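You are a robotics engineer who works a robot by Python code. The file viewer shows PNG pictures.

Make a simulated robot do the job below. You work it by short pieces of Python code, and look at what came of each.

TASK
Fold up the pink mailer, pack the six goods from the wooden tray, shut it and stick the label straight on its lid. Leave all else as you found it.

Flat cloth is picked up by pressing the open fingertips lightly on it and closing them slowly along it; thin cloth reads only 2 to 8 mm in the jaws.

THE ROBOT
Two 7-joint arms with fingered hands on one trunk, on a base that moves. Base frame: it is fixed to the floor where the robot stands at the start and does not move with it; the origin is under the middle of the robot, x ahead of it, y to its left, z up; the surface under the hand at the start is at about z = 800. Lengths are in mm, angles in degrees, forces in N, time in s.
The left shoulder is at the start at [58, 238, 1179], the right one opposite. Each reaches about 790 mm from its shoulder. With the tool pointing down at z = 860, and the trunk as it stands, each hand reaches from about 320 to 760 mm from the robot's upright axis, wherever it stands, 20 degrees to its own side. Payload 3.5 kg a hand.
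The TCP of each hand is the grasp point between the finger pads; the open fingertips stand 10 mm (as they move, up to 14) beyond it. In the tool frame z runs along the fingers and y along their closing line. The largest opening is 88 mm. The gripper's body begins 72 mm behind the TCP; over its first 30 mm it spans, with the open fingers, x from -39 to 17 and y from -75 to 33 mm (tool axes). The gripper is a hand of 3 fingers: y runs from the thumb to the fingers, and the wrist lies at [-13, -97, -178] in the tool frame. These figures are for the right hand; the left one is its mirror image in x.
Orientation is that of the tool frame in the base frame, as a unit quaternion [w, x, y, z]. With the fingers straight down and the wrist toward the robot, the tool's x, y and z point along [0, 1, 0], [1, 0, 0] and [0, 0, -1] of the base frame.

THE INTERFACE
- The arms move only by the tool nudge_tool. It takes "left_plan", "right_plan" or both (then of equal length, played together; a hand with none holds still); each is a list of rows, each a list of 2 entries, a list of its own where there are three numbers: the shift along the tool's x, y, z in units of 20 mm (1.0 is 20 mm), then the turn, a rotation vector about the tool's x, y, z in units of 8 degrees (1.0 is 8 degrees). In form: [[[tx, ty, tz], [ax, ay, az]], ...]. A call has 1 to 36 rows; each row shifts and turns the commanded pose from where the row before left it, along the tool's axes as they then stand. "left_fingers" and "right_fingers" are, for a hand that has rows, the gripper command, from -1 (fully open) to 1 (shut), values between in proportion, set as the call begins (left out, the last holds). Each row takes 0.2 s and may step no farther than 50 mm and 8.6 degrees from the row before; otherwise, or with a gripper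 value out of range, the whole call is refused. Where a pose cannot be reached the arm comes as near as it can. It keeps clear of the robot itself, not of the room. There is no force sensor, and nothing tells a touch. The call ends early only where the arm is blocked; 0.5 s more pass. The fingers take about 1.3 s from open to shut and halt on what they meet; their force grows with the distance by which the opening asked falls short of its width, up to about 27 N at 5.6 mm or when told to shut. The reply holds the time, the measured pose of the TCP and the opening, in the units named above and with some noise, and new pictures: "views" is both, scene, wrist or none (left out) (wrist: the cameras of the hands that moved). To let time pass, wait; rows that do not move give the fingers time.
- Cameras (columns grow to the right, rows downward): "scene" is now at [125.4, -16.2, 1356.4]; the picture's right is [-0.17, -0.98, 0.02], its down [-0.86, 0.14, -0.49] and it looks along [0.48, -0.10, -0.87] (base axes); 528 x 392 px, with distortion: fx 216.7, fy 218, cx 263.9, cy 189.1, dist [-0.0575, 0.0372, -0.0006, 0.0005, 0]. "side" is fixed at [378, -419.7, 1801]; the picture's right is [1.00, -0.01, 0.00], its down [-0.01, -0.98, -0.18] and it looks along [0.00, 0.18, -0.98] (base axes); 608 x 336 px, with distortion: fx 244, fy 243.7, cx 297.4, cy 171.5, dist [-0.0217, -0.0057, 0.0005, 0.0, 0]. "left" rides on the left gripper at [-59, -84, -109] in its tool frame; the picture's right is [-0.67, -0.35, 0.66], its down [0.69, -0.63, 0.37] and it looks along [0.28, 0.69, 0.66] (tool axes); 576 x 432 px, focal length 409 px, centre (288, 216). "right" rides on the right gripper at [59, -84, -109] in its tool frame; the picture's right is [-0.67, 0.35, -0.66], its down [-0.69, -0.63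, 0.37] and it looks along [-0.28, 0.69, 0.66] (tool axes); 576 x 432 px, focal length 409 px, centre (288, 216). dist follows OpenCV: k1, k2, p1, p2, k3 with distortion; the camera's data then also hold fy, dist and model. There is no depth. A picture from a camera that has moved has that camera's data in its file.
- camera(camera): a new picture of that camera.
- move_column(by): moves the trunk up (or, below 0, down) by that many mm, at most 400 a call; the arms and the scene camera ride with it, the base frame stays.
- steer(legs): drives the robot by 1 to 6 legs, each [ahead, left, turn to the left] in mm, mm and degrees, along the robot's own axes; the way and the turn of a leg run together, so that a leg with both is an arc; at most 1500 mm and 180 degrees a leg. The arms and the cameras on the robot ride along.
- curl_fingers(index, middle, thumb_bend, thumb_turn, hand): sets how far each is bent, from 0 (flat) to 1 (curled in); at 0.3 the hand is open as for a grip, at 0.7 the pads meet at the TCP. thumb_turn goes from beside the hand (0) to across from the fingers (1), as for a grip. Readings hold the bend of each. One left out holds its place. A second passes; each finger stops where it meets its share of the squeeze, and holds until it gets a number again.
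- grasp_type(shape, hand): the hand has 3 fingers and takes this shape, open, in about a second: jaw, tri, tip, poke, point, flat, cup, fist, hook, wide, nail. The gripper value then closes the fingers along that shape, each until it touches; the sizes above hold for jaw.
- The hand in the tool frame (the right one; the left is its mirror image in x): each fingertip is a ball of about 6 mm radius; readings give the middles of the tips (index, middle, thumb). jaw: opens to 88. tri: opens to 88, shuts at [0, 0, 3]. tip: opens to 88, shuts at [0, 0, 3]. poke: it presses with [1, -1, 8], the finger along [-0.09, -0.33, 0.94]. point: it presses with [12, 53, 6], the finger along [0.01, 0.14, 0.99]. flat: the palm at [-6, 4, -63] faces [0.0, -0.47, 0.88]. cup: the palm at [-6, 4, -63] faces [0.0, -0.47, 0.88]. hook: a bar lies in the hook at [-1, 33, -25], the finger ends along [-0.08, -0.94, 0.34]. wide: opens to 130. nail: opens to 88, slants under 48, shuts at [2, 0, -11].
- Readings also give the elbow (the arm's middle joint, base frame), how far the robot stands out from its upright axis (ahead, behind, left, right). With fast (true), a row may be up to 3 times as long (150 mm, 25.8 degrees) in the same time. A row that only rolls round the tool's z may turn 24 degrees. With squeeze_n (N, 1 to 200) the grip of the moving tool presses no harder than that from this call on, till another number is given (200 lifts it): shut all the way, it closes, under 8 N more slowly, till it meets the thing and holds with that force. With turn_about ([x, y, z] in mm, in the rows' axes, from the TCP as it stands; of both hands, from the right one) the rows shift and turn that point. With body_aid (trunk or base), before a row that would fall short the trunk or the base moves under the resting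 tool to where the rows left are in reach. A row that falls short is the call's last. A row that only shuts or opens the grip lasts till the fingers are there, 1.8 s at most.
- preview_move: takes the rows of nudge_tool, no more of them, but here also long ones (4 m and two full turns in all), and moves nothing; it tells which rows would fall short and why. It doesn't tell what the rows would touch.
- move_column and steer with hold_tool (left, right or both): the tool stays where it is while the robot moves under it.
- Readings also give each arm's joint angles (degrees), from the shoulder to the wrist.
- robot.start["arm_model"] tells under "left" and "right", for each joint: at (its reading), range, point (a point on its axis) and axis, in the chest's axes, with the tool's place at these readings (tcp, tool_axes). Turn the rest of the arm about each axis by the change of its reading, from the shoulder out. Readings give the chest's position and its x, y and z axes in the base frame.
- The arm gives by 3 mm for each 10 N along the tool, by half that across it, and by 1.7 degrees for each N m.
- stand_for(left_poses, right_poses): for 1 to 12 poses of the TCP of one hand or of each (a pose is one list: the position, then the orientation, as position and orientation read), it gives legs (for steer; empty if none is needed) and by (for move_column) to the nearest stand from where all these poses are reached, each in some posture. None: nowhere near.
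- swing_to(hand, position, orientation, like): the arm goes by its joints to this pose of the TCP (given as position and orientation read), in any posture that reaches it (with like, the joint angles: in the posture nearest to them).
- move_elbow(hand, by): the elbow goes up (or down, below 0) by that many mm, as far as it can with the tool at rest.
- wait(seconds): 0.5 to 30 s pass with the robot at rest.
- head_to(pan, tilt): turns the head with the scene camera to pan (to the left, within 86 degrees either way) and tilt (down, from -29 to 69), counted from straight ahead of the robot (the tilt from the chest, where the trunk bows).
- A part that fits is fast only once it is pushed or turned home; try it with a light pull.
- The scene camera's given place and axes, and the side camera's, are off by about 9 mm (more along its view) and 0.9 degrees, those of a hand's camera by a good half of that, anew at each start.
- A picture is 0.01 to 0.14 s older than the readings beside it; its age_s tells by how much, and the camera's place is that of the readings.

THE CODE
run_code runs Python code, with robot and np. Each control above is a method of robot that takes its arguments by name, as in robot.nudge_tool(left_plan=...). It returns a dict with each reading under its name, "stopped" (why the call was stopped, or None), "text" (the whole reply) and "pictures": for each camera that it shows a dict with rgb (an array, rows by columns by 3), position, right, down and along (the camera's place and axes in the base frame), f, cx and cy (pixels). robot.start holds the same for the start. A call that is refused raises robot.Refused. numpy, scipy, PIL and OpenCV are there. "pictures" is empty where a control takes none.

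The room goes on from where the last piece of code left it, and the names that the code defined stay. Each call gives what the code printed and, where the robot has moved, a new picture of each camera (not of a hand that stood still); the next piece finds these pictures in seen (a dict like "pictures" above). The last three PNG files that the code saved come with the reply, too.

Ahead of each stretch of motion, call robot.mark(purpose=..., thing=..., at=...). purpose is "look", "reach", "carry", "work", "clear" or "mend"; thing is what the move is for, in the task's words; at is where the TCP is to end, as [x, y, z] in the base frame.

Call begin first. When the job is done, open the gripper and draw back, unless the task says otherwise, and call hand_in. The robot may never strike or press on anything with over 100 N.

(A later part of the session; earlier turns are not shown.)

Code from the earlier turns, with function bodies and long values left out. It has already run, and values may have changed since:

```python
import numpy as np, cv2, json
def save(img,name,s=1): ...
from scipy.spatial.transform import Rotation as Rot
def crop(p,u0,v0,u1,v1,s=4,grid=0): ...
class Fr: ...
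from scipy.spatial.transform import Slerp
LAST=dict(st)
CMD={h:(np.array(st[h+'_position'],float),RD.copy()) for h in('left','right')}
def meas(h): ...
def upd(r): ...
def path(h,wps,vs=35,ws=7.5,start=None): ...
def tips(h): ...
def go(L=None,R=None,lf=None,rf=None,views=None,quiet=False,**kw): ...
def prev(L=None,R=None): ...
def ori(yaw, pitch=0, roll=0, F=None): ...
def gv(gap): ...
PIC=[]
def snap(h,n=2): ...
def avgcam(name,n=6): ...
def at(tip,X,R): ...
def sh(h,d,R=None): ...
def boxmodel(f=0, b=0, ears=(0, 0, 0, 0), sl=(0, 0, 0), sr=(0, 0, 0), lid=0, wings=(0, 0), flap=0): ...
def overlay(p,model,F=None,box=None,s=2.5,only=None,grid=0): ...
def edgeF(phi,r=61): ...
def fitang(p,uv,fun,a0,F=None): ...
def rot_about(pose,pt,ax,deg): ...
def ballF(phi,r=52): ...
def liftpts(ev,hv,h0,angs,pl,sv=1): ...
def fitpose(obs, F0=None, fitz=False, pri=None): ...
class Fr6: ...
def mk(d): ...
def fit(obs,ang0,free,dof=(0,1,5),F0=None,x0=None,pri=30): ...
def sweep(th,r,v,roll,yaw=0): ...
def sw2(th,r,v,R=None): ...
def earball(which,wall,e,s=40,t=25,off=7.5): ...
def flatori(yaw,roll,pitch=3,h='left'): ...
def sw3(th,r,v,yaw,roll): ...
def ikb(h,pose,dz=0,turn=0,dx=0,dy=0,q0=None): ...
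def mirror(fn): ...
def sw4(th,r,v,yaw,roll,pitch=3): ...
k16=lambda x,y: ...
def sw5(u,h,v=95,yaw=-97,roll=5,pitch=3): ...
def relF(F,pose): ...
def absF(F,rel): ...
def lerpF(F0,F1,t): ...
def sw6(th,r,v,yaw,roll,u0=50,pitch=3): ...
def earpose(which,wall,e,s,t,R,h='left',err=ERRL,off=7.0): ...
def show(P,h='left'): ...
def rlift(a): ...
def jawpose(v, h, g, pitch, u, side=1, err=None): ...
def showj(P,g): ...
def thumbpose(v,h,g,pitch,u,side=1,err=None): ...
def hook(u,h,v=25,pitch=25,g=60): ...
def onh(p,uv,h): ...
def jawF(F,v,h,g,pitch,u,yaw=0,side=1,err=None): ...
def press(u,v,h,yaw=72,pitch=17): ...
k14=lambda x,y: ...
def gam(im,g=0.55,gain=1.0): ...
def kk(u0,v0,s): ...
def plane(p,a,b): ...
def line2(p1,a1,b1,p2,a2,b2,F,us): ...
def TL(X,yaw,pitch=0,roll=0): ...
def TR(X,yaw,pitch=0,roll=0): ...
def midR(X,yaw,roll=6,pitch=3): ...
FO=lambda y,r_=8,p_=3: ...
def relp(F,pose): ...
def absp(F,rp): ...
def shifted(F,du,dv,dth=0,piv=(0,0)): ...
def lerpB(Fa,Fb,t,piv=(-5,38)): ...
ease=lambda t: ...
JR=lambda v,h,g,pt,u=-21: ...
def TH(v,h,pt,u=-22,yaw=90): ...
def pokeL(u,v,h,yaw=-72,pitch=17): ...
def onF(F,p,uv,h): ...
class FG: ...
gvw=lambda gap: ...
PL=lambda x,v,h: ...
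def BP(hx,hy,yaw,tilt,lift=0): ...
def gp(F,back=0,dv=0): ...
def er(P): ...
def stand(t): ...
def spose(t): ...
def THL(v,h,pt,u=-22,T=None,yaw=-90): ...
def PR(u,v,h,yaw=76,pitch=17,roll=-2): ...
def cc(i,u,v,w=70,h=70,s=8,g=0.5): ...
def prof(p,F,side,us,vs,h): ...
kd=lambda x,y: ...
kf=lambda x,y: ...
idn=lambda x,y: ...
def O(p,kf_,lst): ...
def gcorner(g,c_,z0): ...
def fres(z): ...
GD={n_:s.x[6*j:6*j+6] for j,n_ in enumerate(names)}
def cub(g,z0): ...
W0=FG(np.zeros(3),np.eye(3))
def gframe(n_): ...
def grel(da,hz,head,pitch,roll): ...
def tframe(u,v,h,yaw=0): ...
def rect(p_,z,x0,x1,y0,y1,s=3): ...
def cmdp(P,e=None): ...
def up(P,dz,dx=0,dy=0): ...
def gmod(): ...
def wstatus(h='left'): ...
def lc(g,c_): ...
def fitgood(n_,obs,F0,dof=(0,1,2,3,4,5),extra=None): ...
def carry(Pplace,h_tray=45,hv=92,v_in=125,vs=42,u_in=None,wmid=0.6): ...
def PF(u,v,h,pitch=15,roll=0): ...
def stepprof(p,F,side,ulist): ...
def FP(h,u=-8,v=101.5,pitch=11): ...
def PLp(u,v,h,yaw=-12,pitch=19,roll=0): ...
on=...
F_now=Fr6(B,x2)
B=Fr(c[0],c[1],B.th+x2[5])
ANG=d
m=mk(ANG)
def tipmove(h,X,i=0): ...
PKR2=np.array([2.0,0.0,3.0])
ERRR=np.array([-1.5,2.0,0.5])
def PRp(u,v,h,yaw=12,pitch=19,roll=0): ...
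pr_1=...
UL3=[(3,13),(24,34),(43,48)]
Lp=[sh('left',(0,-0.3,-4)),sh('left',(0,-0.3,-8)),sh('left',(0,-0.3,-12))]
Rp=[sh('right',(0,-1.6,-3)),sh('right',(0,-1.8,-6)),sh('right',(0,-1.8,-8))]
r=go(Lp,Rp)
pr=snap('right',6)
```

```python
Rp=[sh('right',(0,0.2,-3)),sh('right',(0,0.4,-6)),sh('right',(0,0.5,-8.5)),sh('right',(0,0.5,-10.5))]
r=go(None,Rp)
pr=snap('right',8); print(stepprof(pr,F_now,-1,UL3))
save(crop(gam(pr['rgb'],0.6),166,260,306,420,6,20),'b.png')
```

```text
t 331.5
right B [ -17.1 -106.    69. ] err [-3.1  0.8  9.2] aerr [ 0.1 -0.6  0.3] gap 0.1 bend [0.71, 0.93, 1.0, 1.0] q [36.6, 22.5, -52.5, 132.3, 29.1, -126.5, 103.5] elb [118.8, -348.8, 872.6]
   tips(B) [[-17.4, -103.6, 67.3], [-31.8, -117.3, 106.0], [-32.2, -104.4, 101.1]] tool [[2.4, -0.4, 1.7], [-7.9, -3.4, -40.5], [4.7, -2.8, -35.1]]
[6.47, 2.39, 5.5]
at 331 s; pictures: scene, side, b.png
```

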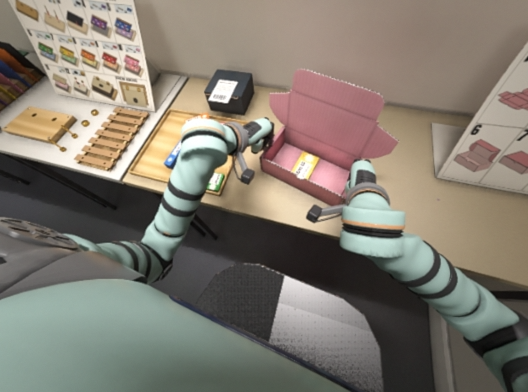

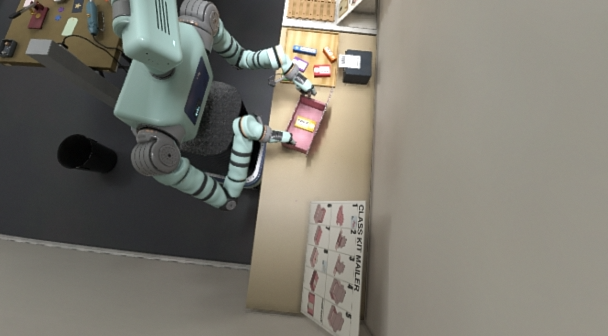

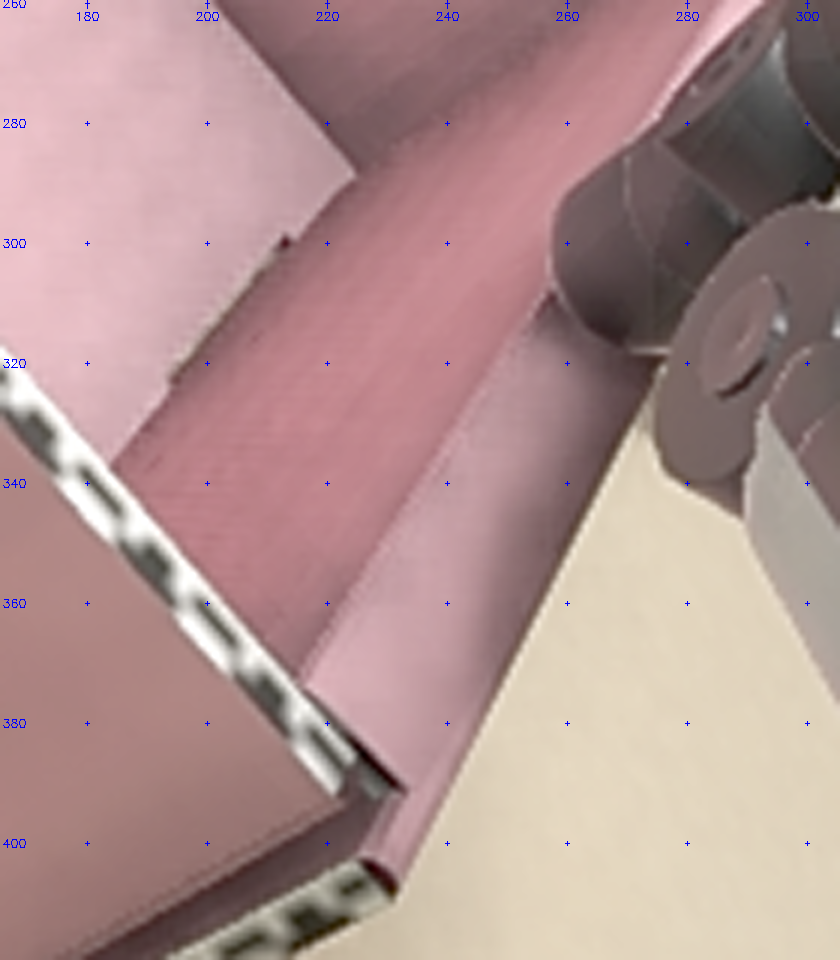

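```python
r=go(None,[sh('right',(0,0.5,-2.8))])
robot.mark(purpose="clear",thing="side walls of the pink mailer",at=[float(x) for x in sh('right',(0,0,21))[0]])
r=go([sh('left',(0,0,0)),sh('left',(0,0,5)),sh('left',(0,0,14))],[sh('right',(0,0,7)),sh('right',(0,0,15)),sh('right',(0,0,21))])
pr=snap('right',10); pl=snap('left',10); print('right',stepprof(pr,F_now,-1,UL3),'left',stepprof(pl,F_now,1,UL3))
save(np.hstack([crop(gam(pr_1['rgb'],0.7),160,285,225,355,9),crop(gam(pr['rgb'],0.7),160,285,225,355,9),crop(gam(pl['rgb'],0.7),350,272,415,342,9)]),'b.png')
```

```text
t 332.2
right B [ -16.6 -105.8   69. ] err [-2.6  0.5 12. ] aerr [ 0.  -0.8  0.3] gap 0.1 bend [0.71, 0.93, 1.0, 1.0] q [36.7, 22.5, -52.5, 132.2, 28.9, -126.2, 103.5] elb [121.3, -344.4, 874.8]
   tips(B) [[-17.4, -103.4, 66.5], [-31.5, -117.0, 106.0], [-31.8, -104.2, 101.1]] tool [[2.5, -1.1, 2.3], [-7.9, -3.4, -40.5], [4.7, -2.8, -35.1]]
t 333.4
left B [-15.5 105.5  81.1] err [-0.9  2.9  2. ] aerr [ 0.  -0.   0.4] gap 0.0 bend [0.71, 0.93, 1.0, 1.0] q [14.5, 14.4, -6.6, 136.6, 44.5, -97.6, 35.3] elb [142.1, 279.9, 827.9]
   tips(B) [[-15.5, 102.9, 78.8], [-30.7, 114.7, 118.1], [-30.1, 102.8, 113.5]] tool [[-2.6, -0.4, 2.3], [7.0, -3.4, -40.3], [-4.7, -2.8, -35.2]]
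right B [ -13.9 -103.8   77.8] err [ 0.2  2.5 -0.2] aerr [-0.4  0.   0.5] gap 0.1 bend [0.71, 0.93, 1.0, 1.0] q [36.5, 20.5, -50.2, 132.9, 31.1, -129.2, 102.0] elb [119.7, -338.1, 868.8]
   tips(B) [[-12.3, -101.7, 75.0], [-28.2, -114.8, 115.1], [-28.5, -101.0, 110.2]] tool [[1.7, 1.0, 3.3], [-7.9, -3.4, -40.5], [5.7, -2.4, -35.1]]
right [-3.11, -3.74, -3.88] left [4.61, 3.91, 4.37]
at 333 s; pictures: scene, right, left, side, b.png
```

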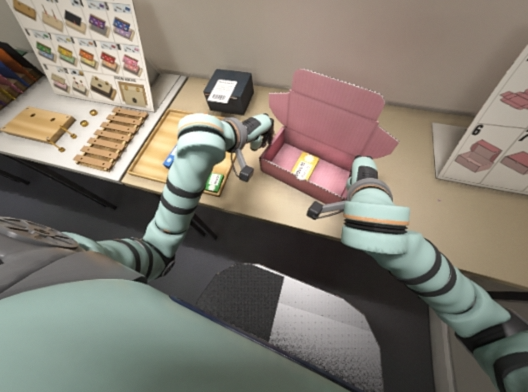

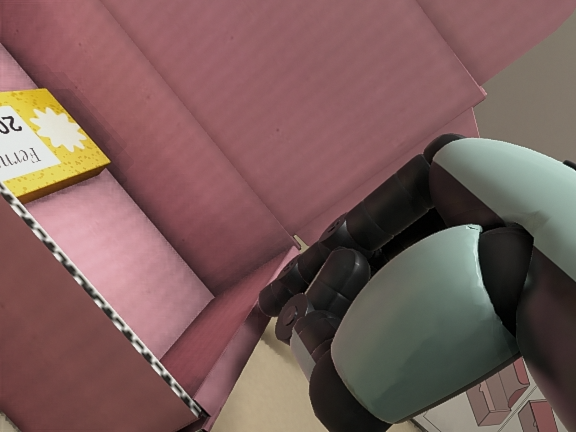

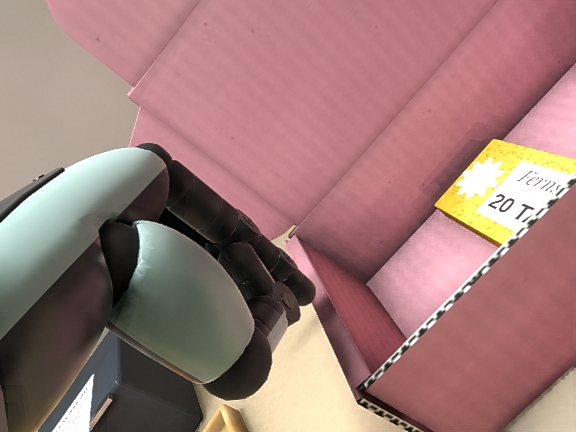

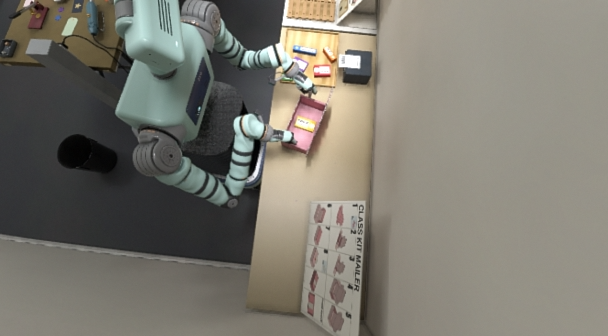

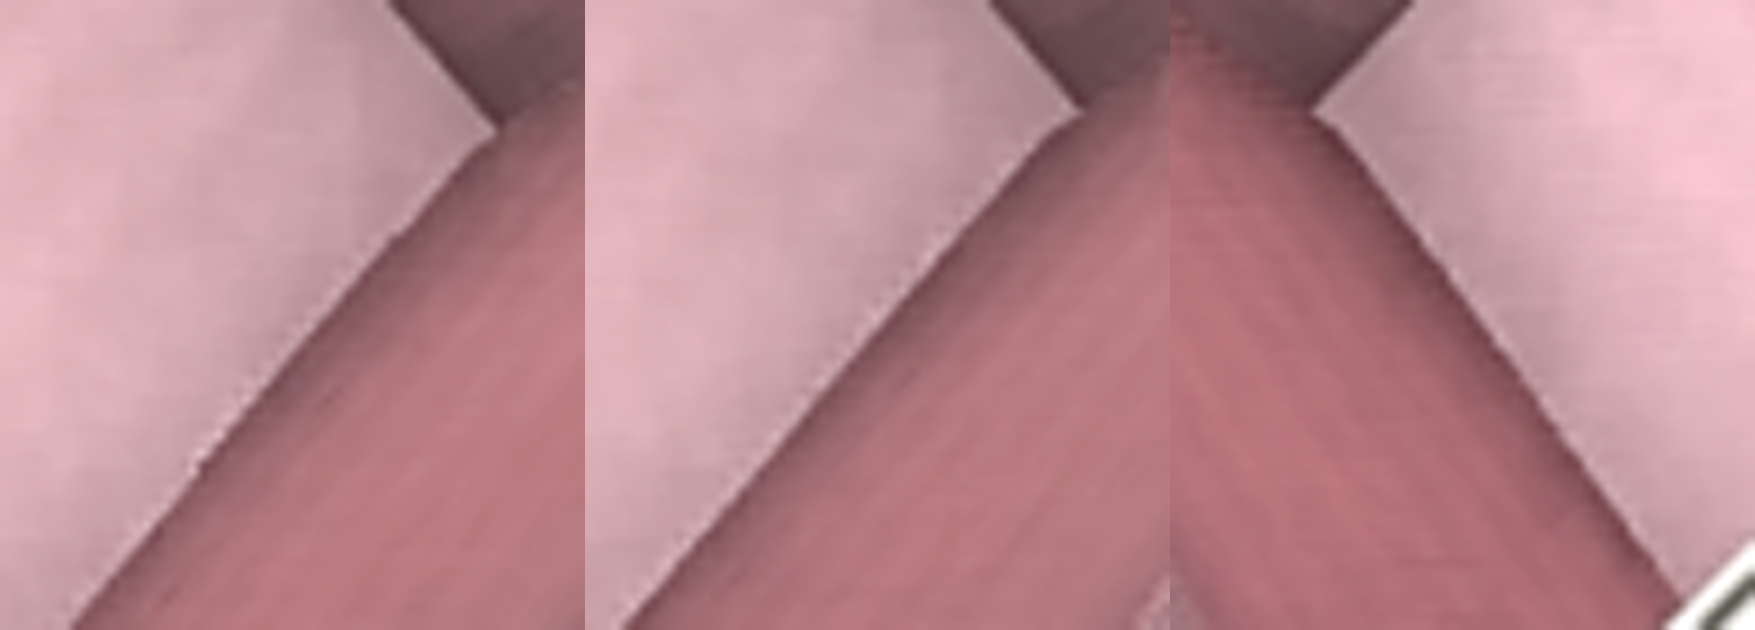

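```python
Pk=absp(gframe('red'),grel(-3,11,-90,1,-15))
mid=Slerp([0,1],Rot.from_matrix([CMD['left'][1],Pk[1]]))
Lp=path('left',[(B.p((-20,120,104)),mid(0.12).as_matrix(),26),(B.p((-28,200,106)),mid(0.65).as_matrix(),30),cmdp(up(Pk,50,-4,-4))+(26,)],ws=8.2)
Rp=path('right',[PRp(-22,-115,100,14)+(22,),PRp(-45,-180,112,25)+(26,)])
r=prev(Lp+[cmdp(Pk)],Rp)
if 'every row' in r['text']:
    robot.mark(purpose="reach",thing="red ink pad on the wooden tray",at=[float(x) for x in Pk[0]])
    r=go(Lp,Rp,quiet=True)
    upd(robot.grasp_type(shape='jaw',hand='left')); wstatus()
    pl=snap('left',4); gm=gmod(); gm={k_:v_ for k_,v_ in gm.items() if not k_.startswith('yellow')}
    save(overlay(pl,gm,W0,None,2.2),'a.png')
```

```text
right hand would fall short: row 4, 5, 6, 7, 8, 9, 10, 11, 12 (row 4: joint 4 at its end (1 is at the shoulder); short by 20.0 mm and 3.0 degrees; the last pose is in reach with the trunk moved by 50.0 mm; with body_aid the robot looks for a place from which the rows are in reach)
left fingertips at the last pose, as now bent (base frame): [[498.0, 229.0, 816.0], [518.0, 234.0, 854.0], [505.0, 233.0, 853.0]]
right fingertips at the last pose, as now bent (base frame): [[312.0, -183.0, 912.0], [295.0, -194.0, 952.0], [297.0, -181.0, 947.0]]
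at 333 s; pictures: scene, side
```

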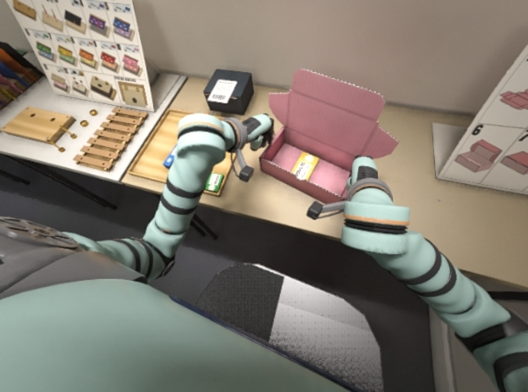

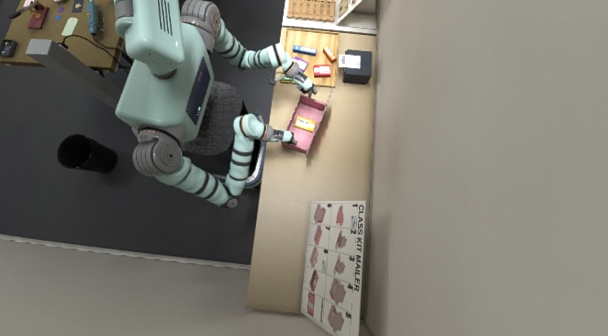

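```python
Rp=path('right',[PRp(-12,-118,90,20)+(16,),PRp(2,-165,92,42)+(24,),PRp(10,-200,88,60)+(20,)])
r=prev(Lp+[cmdp(Pk)],Rp)
if 'every row' in r['text']:
    robot.mark(purpose="reach",thing="red ink pad on the wooden tray",at=[float(x) for x in Pk[0]])
    r=go(Lp,Rp,quiet=True)
    upd(robot.grasp_type(shape='jaw',hand='left')); wstatus(); wstatus('right')
    pl=snap('left',4); gm=gmod(); gm={k_:v_ for k_,v_ in gm.items() if not k_.startswith('yellow')}
    save(overlay(pl,gm,W0,None,2.2),'a.png')
```

```text
every row is in reach
left fingertips at the last pose, as now bent (base frame): [[498.0, 229.0, 816.0], [518.0, 234.0, 854.0], [505.0, 233.0, 853.0]]
right fingertips at the last pose, as now bent (base frame): [[356.0, -222.0, 889.0], [348.0, -240.0, 928.0], [342.0, -229.0, 924.0]]
left [496.4 227.4 868.3] err [-1.8  4.6  1.6] gap 80.9 tips [[492.8, 179.9, 867.6], [505.7, 181.7, 862.7], [493.6, 275.7, 865.0]] q [38.5, 47.7, -1.3, 79.7, 137.0, -131.7, -5.5]
right [ 357.6 -224.8  891.1] err [3.1 2.2 0.8] gap 0.1 tips [[358.1, -222.2, 888.3], [349.7, -240.9, 928.4], [343.4, -228.6, 923.6]] q [40.0, 75.1, -44.5, 132.9, 60.3, -38.9, 35.5]
at 337 s; pictures: scene, right, left, side, a.png
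```

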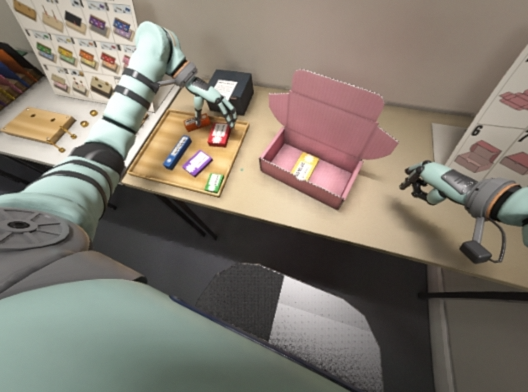

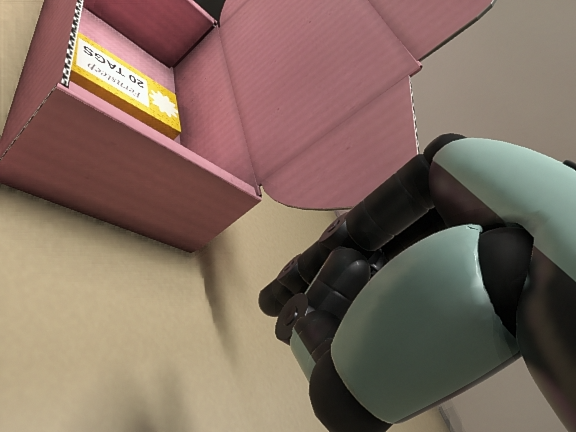

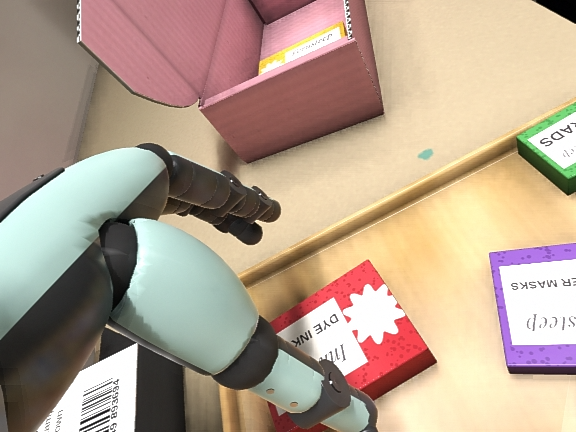

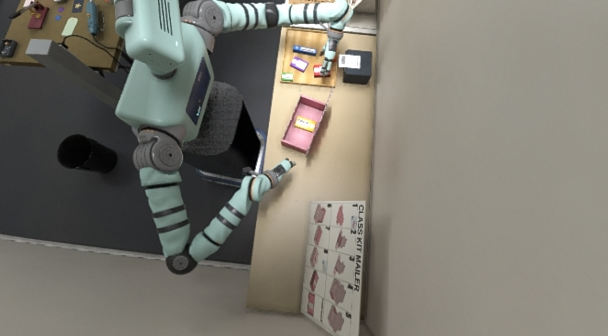

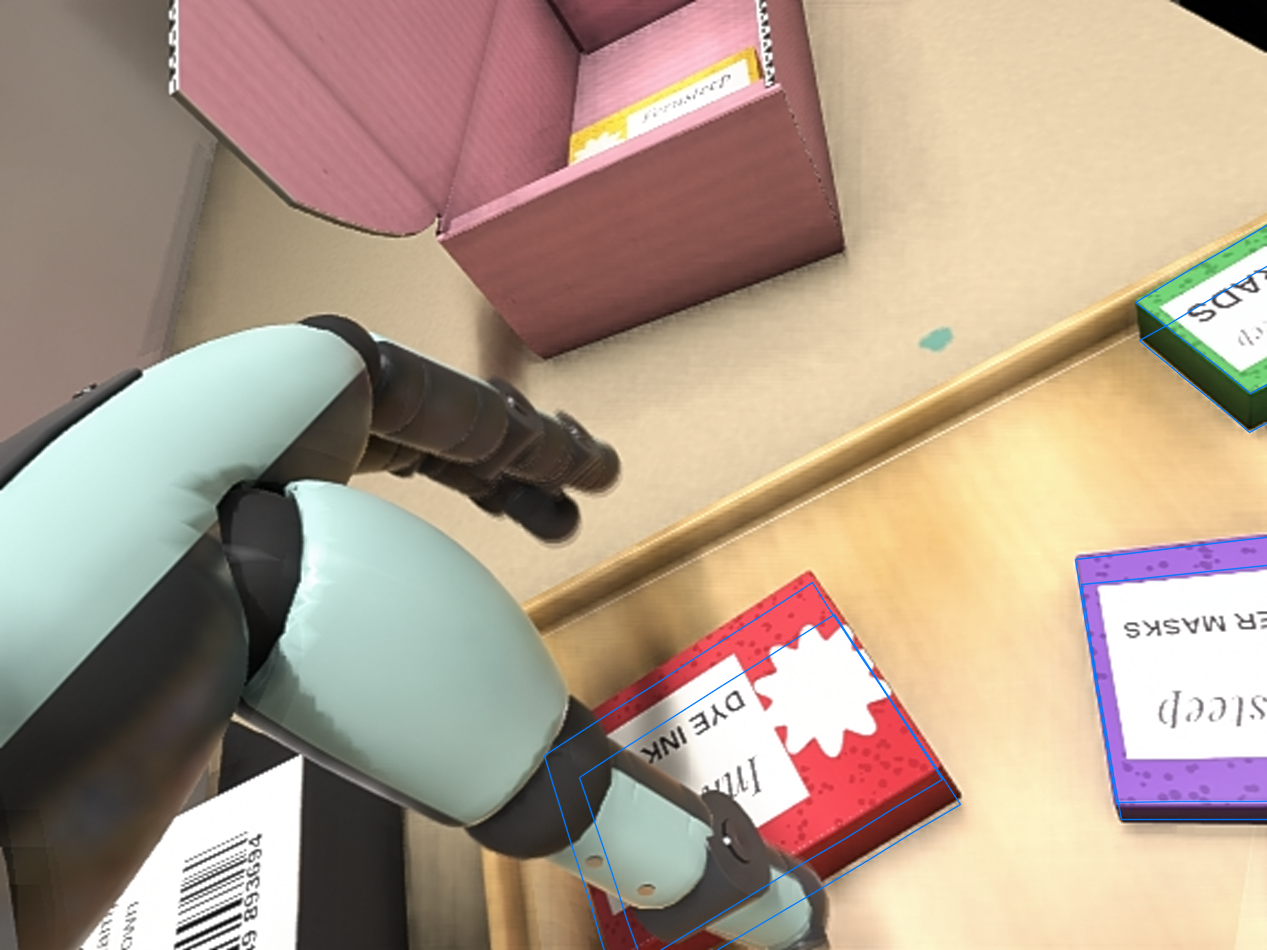

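```python
kz=kk(0,0,2.2)
Fg=fitgood('red',O(pl,kz,[('--t',(810,571)),('-+t',(942,770)),('-+b',(962,796))]),gframe('red'),dof=(0,1,5))
pl_box=pl; pr_box=snap('right',4)
def descend(Pk,err):
    P=(Pk[0]-np.array(err),Pk[1]); return path('left',[up(P,22)+(18,),up(P,6)+(12,),P+(6,)])
Pk=absp(Fg,grel(-3,11,-90,1,-15))
r=go(descend(Pk,(-2,2.5,2)),None,lf=gv(64),quiet=True); wstatus(); print(Pk[0])
r=go([CMD['left']],None,lf=gv(38),squeeze_n=10,quiet=True); wstatus()
pl=snap('left',3); save(crop(gam(pl['rgb'],0.8),180,170,440,430,4,20),'a.png')
```

```text
red [-1.  -1.2  0.   0.   0.   0.2] res [1.5 0.3 0.6]
left [502.  226.8 817.2] err [-1.3  2.2  0.8] gap 64.9 tips [[498.5, 188.7, 815.8], [511.8, 189.9, 812.4], [499.6, 264.6, 813.2]] q [37.0, 41.5, 1.3, 74.1, 128.6, -131.2, -13.0]
[501.27024667 227.08140962 818.3568531 ]
left [501.9 226.7 817.2] err [-1.4  2.1  0.8] gap 46.4 tips [[497.8, 196.4, 815.7], [510.7, 196.7, 812.3], [500.8, 256.9, 814.0]] q [37.0, 41.5, 1.2, 74.1, 128.6, -131.2, -13.0]
at 340 s; pictures: scene, left, side, a.png
```

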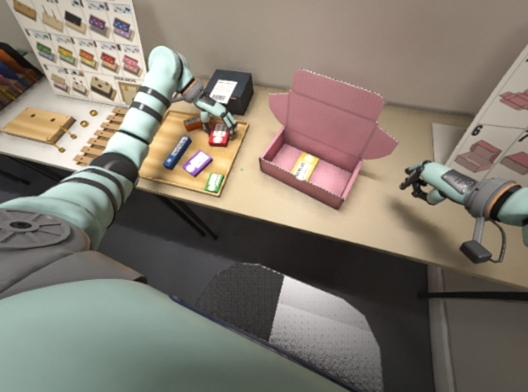

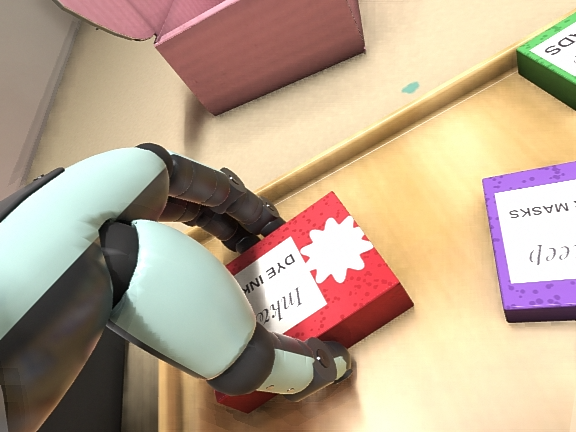

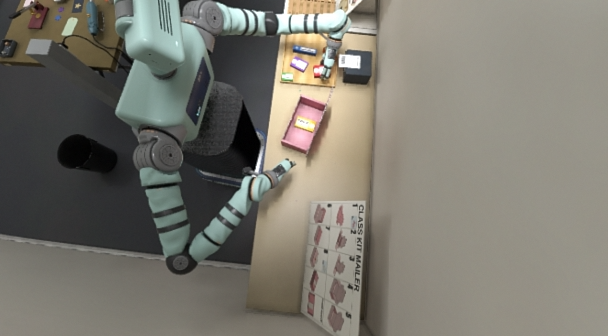

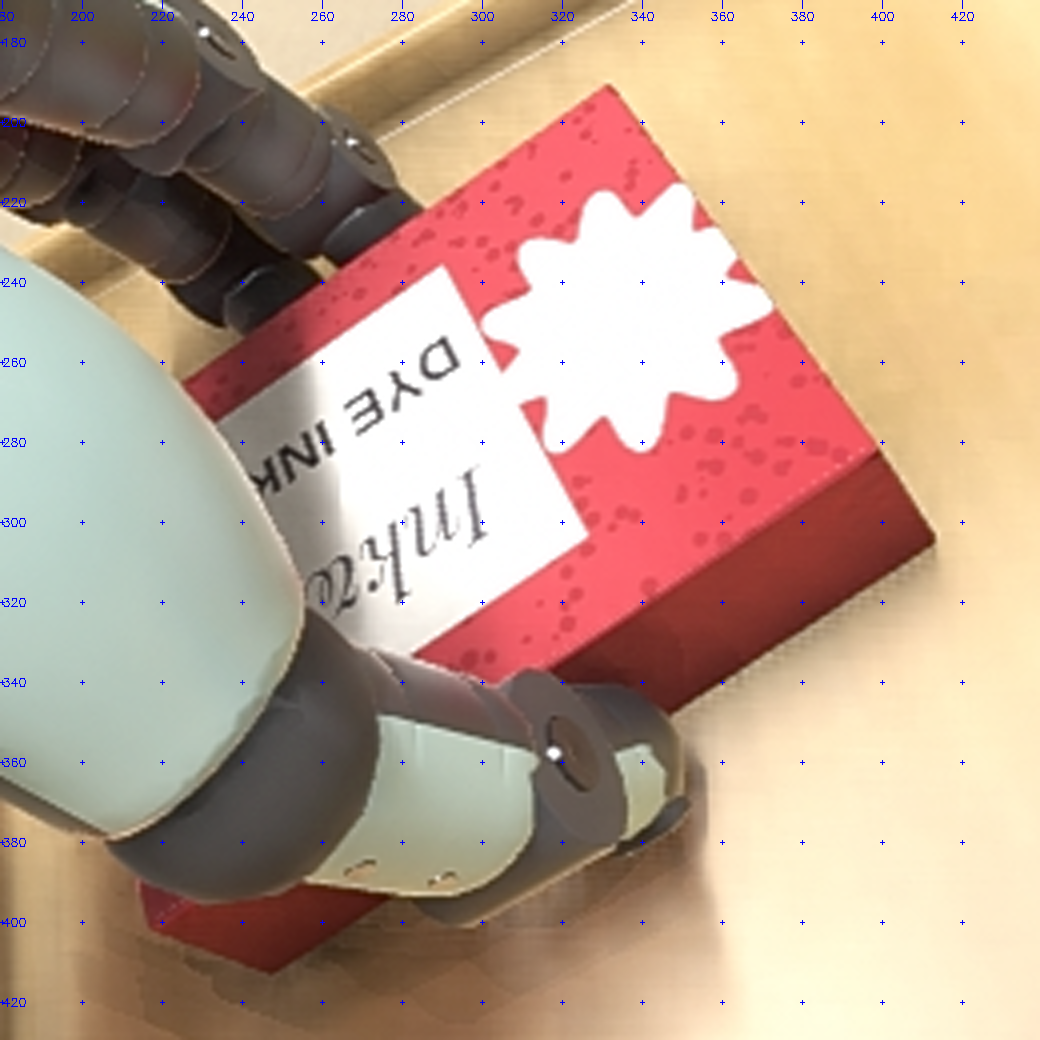

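```python
Fh=fitgood('red',O(pl,idn,[('--t',(331.5,190.5)),('-+t',(399,282)),('-+b',(413,304.5)),('++t',(216,401)),('++b',(247.5,413))]),Fg,dof=(0,1,5))
rpH=relp(Fh,meas('left'))
obs=[(pl_box,kz(845,250),'floor',3),(pl_box,kz(545,359),'floor',0),(pl_box,kz(779,87),'outerL',2),(pl_box,kz(440,238),'outerL',1),(pl,(365,51),'floor',3),(pl,(214,115),'floor',0),
(pr_box,(194,252),'floor',1),(pr_box,(261,198),'outerR',1),(pr_box,(56,87),'outerR',2),(pr_box,(420,70),'lid',2),(pl_box,kz(170,92),'wL',6)]
x2,d=fit(obs,ANG,['lid','wL'],dof=(0,1,2,5),F0=B); F_now=Fr6(B,x2); c=F_now.p((0,0,0)); B=Fr(c[0],c[1],B.th+x2[5]); ANG=d; m=mk(ANG); print(c,B.th)
Fy=fitgood('yellow',O(PIC[-5],idn,[])+O(pr_box,idn,[('++t',(175,94)),('+-t',(181,133)),('-+t',(81,35))])+O(pl_box,kz,[('--t',(756,47)),('+-t',(571,135))]),FG(F_now.p((2,10,1.9)),B.R),dof=(0,1,5))
print('yellow in box',B.inv(Fy.p((0,0,0))).round(1),[B.inv(Fy.p(lc(GD['yellow'],c_))).round(0).tolist() for c_ in('++t','+-t','--t','-+t')])
save(np.hstack([overlay(pr_box,{**m,'y':F_now.inv(Fy.p([lc(GD['yellow'],c_) for c_ in('++t','+-t','--t','-+t')]))},F_now,(0,0,300,260),3,only=['y','floor','outerR','front']),overlay(pl_box,m,F_now,(120,0,420,260),3,only=['floor','outerL','front'])]),'a.png')
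```

```text
red [ 0.4 -3.8  0.   0.   0.   1.3] res [2.  0.4 1.9 2.6 1.9]
pose [ 0.2  0.1 -1.5  0.   0.   0. ] {'lid': -8.2, 'wL': -1.4} res [0.7 0.5 1.2 0.9 0.5 0.5 1.4 0.6 2.2 2.5 1.7]
[418.66778101 -32.93840244 798.54003881] -21.806058867531473
yellow [2.7 2.4 0.  0.  0.  1.4] res [3.9 3.4 5.7 2.2 2.1]
yellow in box [ 4.7 12.4  0.4] [[47.0, 37.0, 10.0], [48.0, -10.0, 10.0], [-37.0, -13.0, 10.0], [-38.0, 35.0, 10.0]]
at 340 s; pictures: a.png
```

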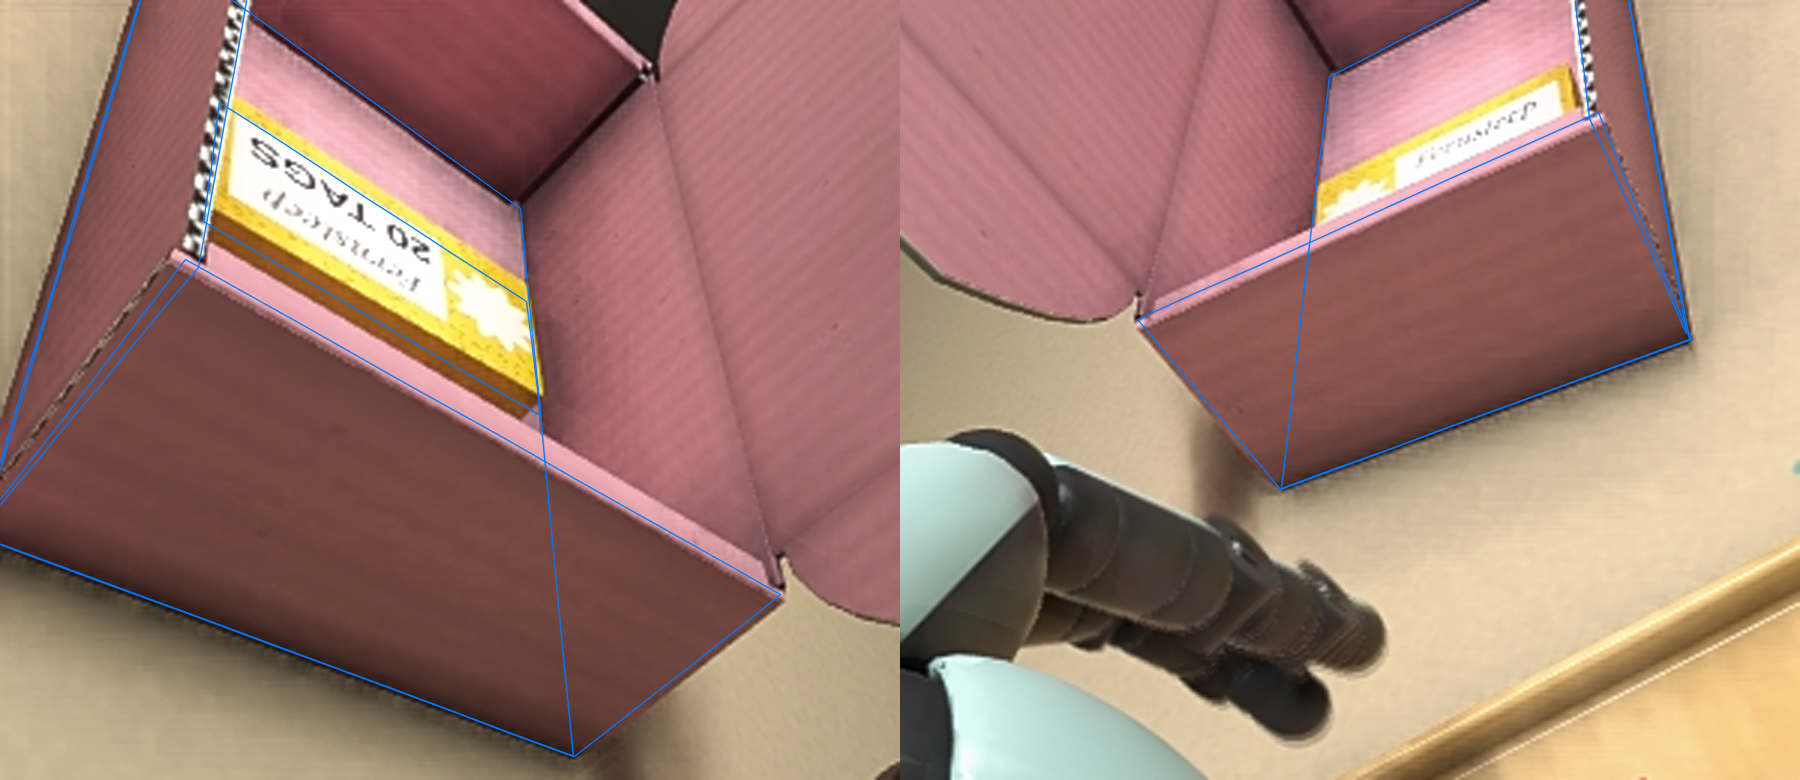

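```python
def held(n_,Fg):
    p,R_=meas('left'); T_=np.array(LAST['left_fingertips'])@R_.T+p; mid_=(T_[:2].mean(0)+T_[2])/2
    l=Fg.inv(mid_); F=FG(Fg.p((0,l[1],0)),Fg.R); return relp(F,(p,CMD['left'][1]))
def placepose(rp,T,err=(0,2.3,1.8)): P=absp(T,rp); return (P[0]-B.R@np.array(err),P[1])
rpH=held('red',Fg); Pp=placepose(rpH,tframe(3,-53,1.7,-0.8)); print(B.inv(Pp[0]).round(1))
Lp=carry(Pp,u_in=-14); print(len(Lp)); r=prev(Lp)
if 'every row' in r['text']:
    robot.mark(purpose="carry",thing="red ink pad into the pink mailer",at=[float(x) for x in Pp[0]])
    r=go(Lp,None)
    pl=snap('left',4); ps=avgcam('scene',4)
    save(overlay(pl,m,F_now,None,2.0,only=['floor','front','back','innerR']),'a.png'); save(crop(ps,135,60,420,220,4),'b.png')
```

```text
[  0.4 -55.3  12.9]
16
every row is in reach
left fingertips at the last pose, as now bent (base frame): [[382.0, -108.0, 814.0], [394.0, -113.0, 810.0], [409.0, -55.0, 811.0]]
t 343.2
left B [ -2.4 -56.   15.2] err [-2.9 -0.7  2.3] aerr [-0.2 -0.   0.4] gap 46.2 bend [0.49, 0.49, 0.49, 0.99] q [50.5, 13.0, -25.5, 80.7, 112.6, -121.4, -4.6] elb [298.2, 195.1, 912.3]
   tips(B) [[-8.1, -85.2, 15.2], [5.1, -84.8, 10.9], [-3.5, -25.7, 12.6]] tool [[-5.2, 29.2, 2.0], [8.6, 28.7, 2.8], [-0.6, -30.3, 2.2]]
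at 343 s; pictures: scene, left, side, a.png, b.png
```

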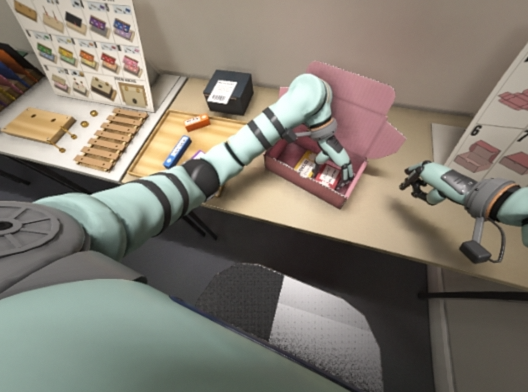

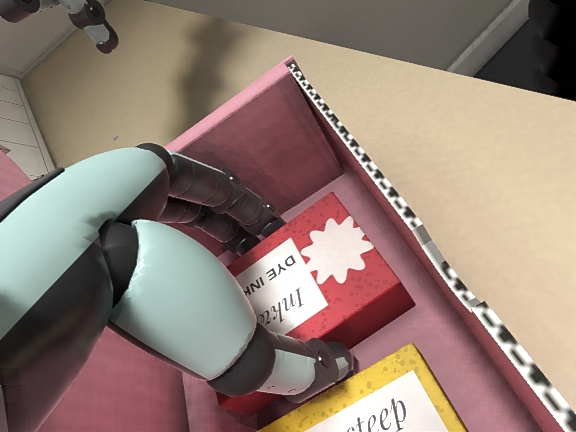

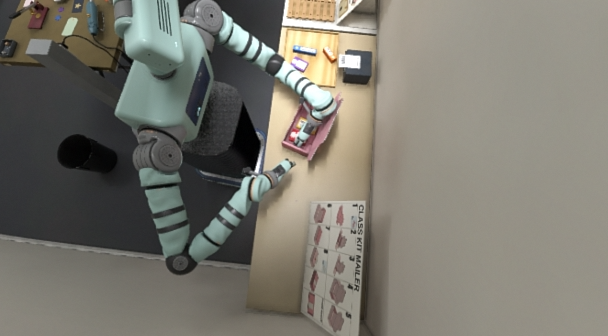

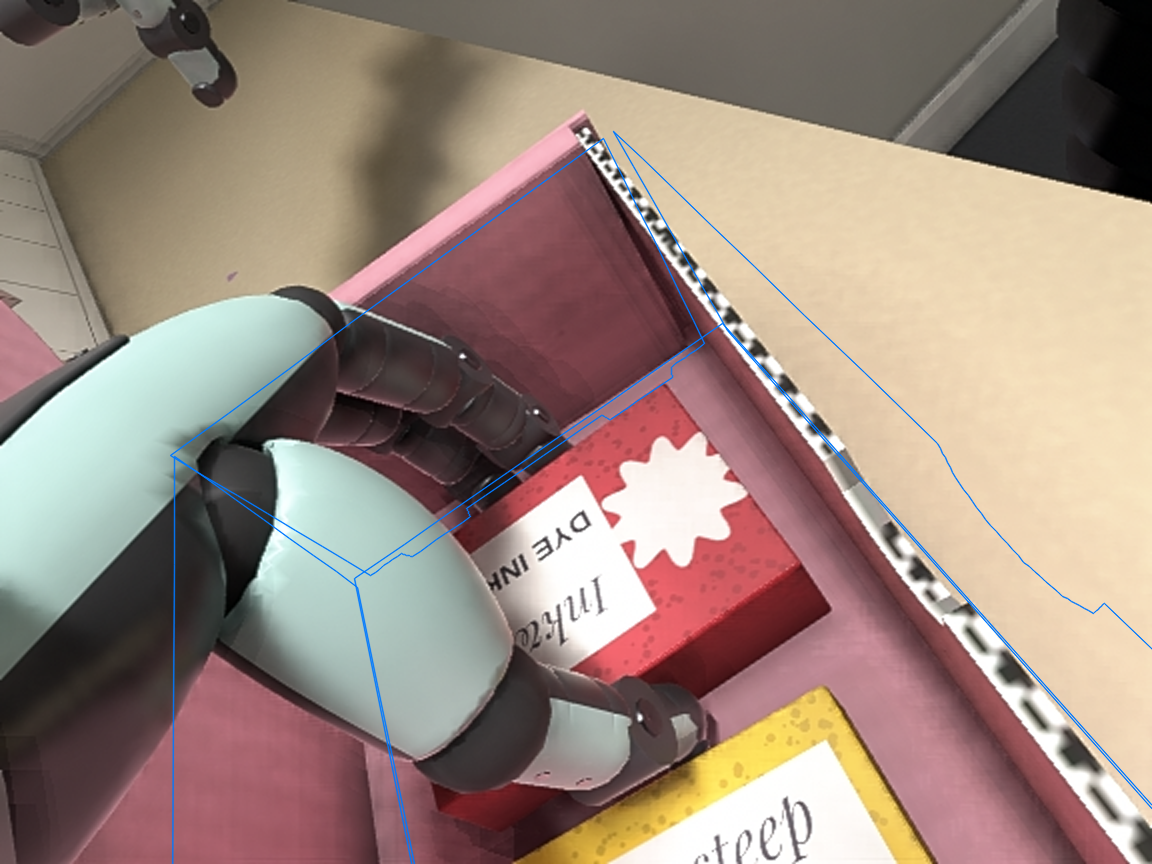

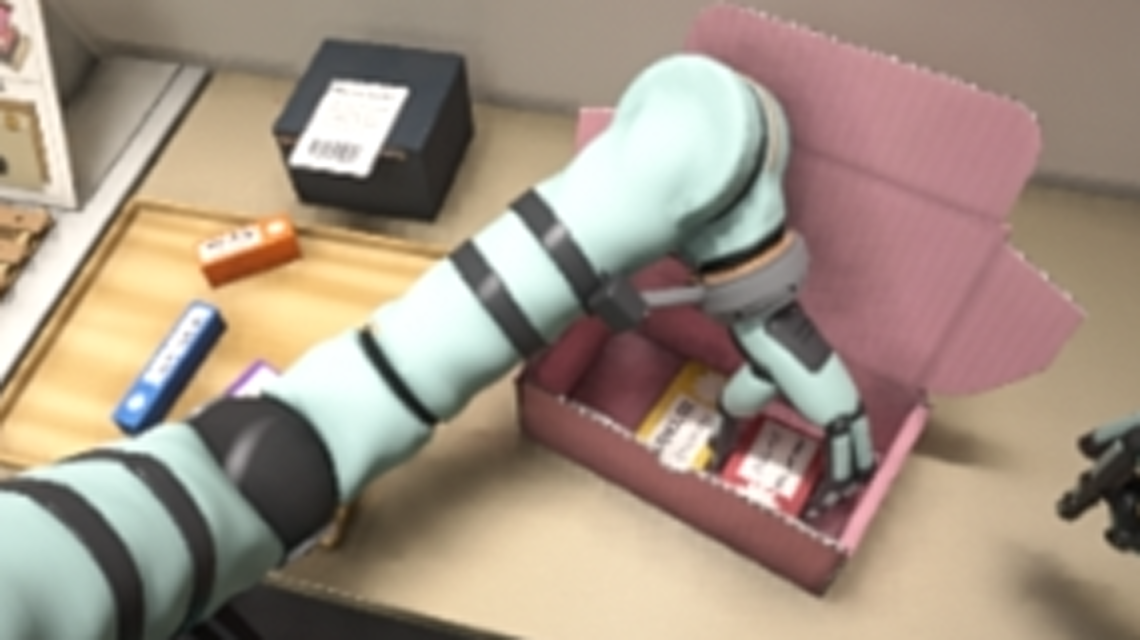

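```python
def retreat(Pk,hover=34,gap_rows=1,v_out=125,hv=92):
    P0=CMD['left']; X=B.inv(P0[0]); sl=Slerp([0,1],Rot.from_matrix([P0[1],Pk[1]])); H=cmdp(up(Pk,hover)); XH=B.inv(H[0])
    way=[up(P0,10)+(10,),(B.p((X[0]-2,X[1]+3,max(55,X[2]+25))),sl(0.15).as_matrix(),24),(B.p((X[0]-6,X[1]+25,hv-6)),sl(0.35).as_matrix(),32),(B.p((-14,v_out,hv)),sl(0.65).as_matrix(),44),(B.p(((XH[0]*2-14)/3,XH[1]-35,hv-14)),sl(0.95).as_matrix(),44),H+(22,)]
    return [P0]*gap_rows+path('left',way,ws=8)
Pk=absp(gframe('purple'),grel(-1,7.6,-90,0,6))
Lp=retreat(Pk); print(len(Lp)); r=prev(Lp+[cmdp(Pk)])
if 'every row' in r['text']:
    robot.mark(purpose="reach",thing="purple pack on the wooden tray",at=[float(x) for x in Pk[0]])
    r=go(Lp,None,lf=gv(56),quiet=True); wstatus()
    pl=snap('left',4); pr=snap('right',4); ps=avgcam('scene',6); gm={k_:v_ for k_,v_ in gmod().items() if k_[:-1] in('purple','green','blue','orange')}
    save(overlay(pl,gm,W0,None,2.2),'a.png'); save(overlay(ps,m,F_now,(235,50,420,220),5),'b.png'); save(overlay(pr,m,F_now,None,2,only=['floor','outerR','front','lid']),'c.png')
```

```text
17
every row is in reach
left fingertips at the last pose, as now bent (base frame): [[380.0, 242.0, 811.0], [393.0, 235.0, 812.0], [411.0, 292.0, 812.0]]
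left [401.7 265.6 848.3] err [1.5 2.3 1.3] gap 56.5 tips [[381.3, 238.4, 844.8], [393.9, 231.6, 846.6], [418.2, 296.2, 844.9]] q [15.0, 50.6, 9.9, 106.5, 142.7, -134.4, -33.5]
at 348 s; pictures: scene, left, side, a.png, b.png, c.png
```

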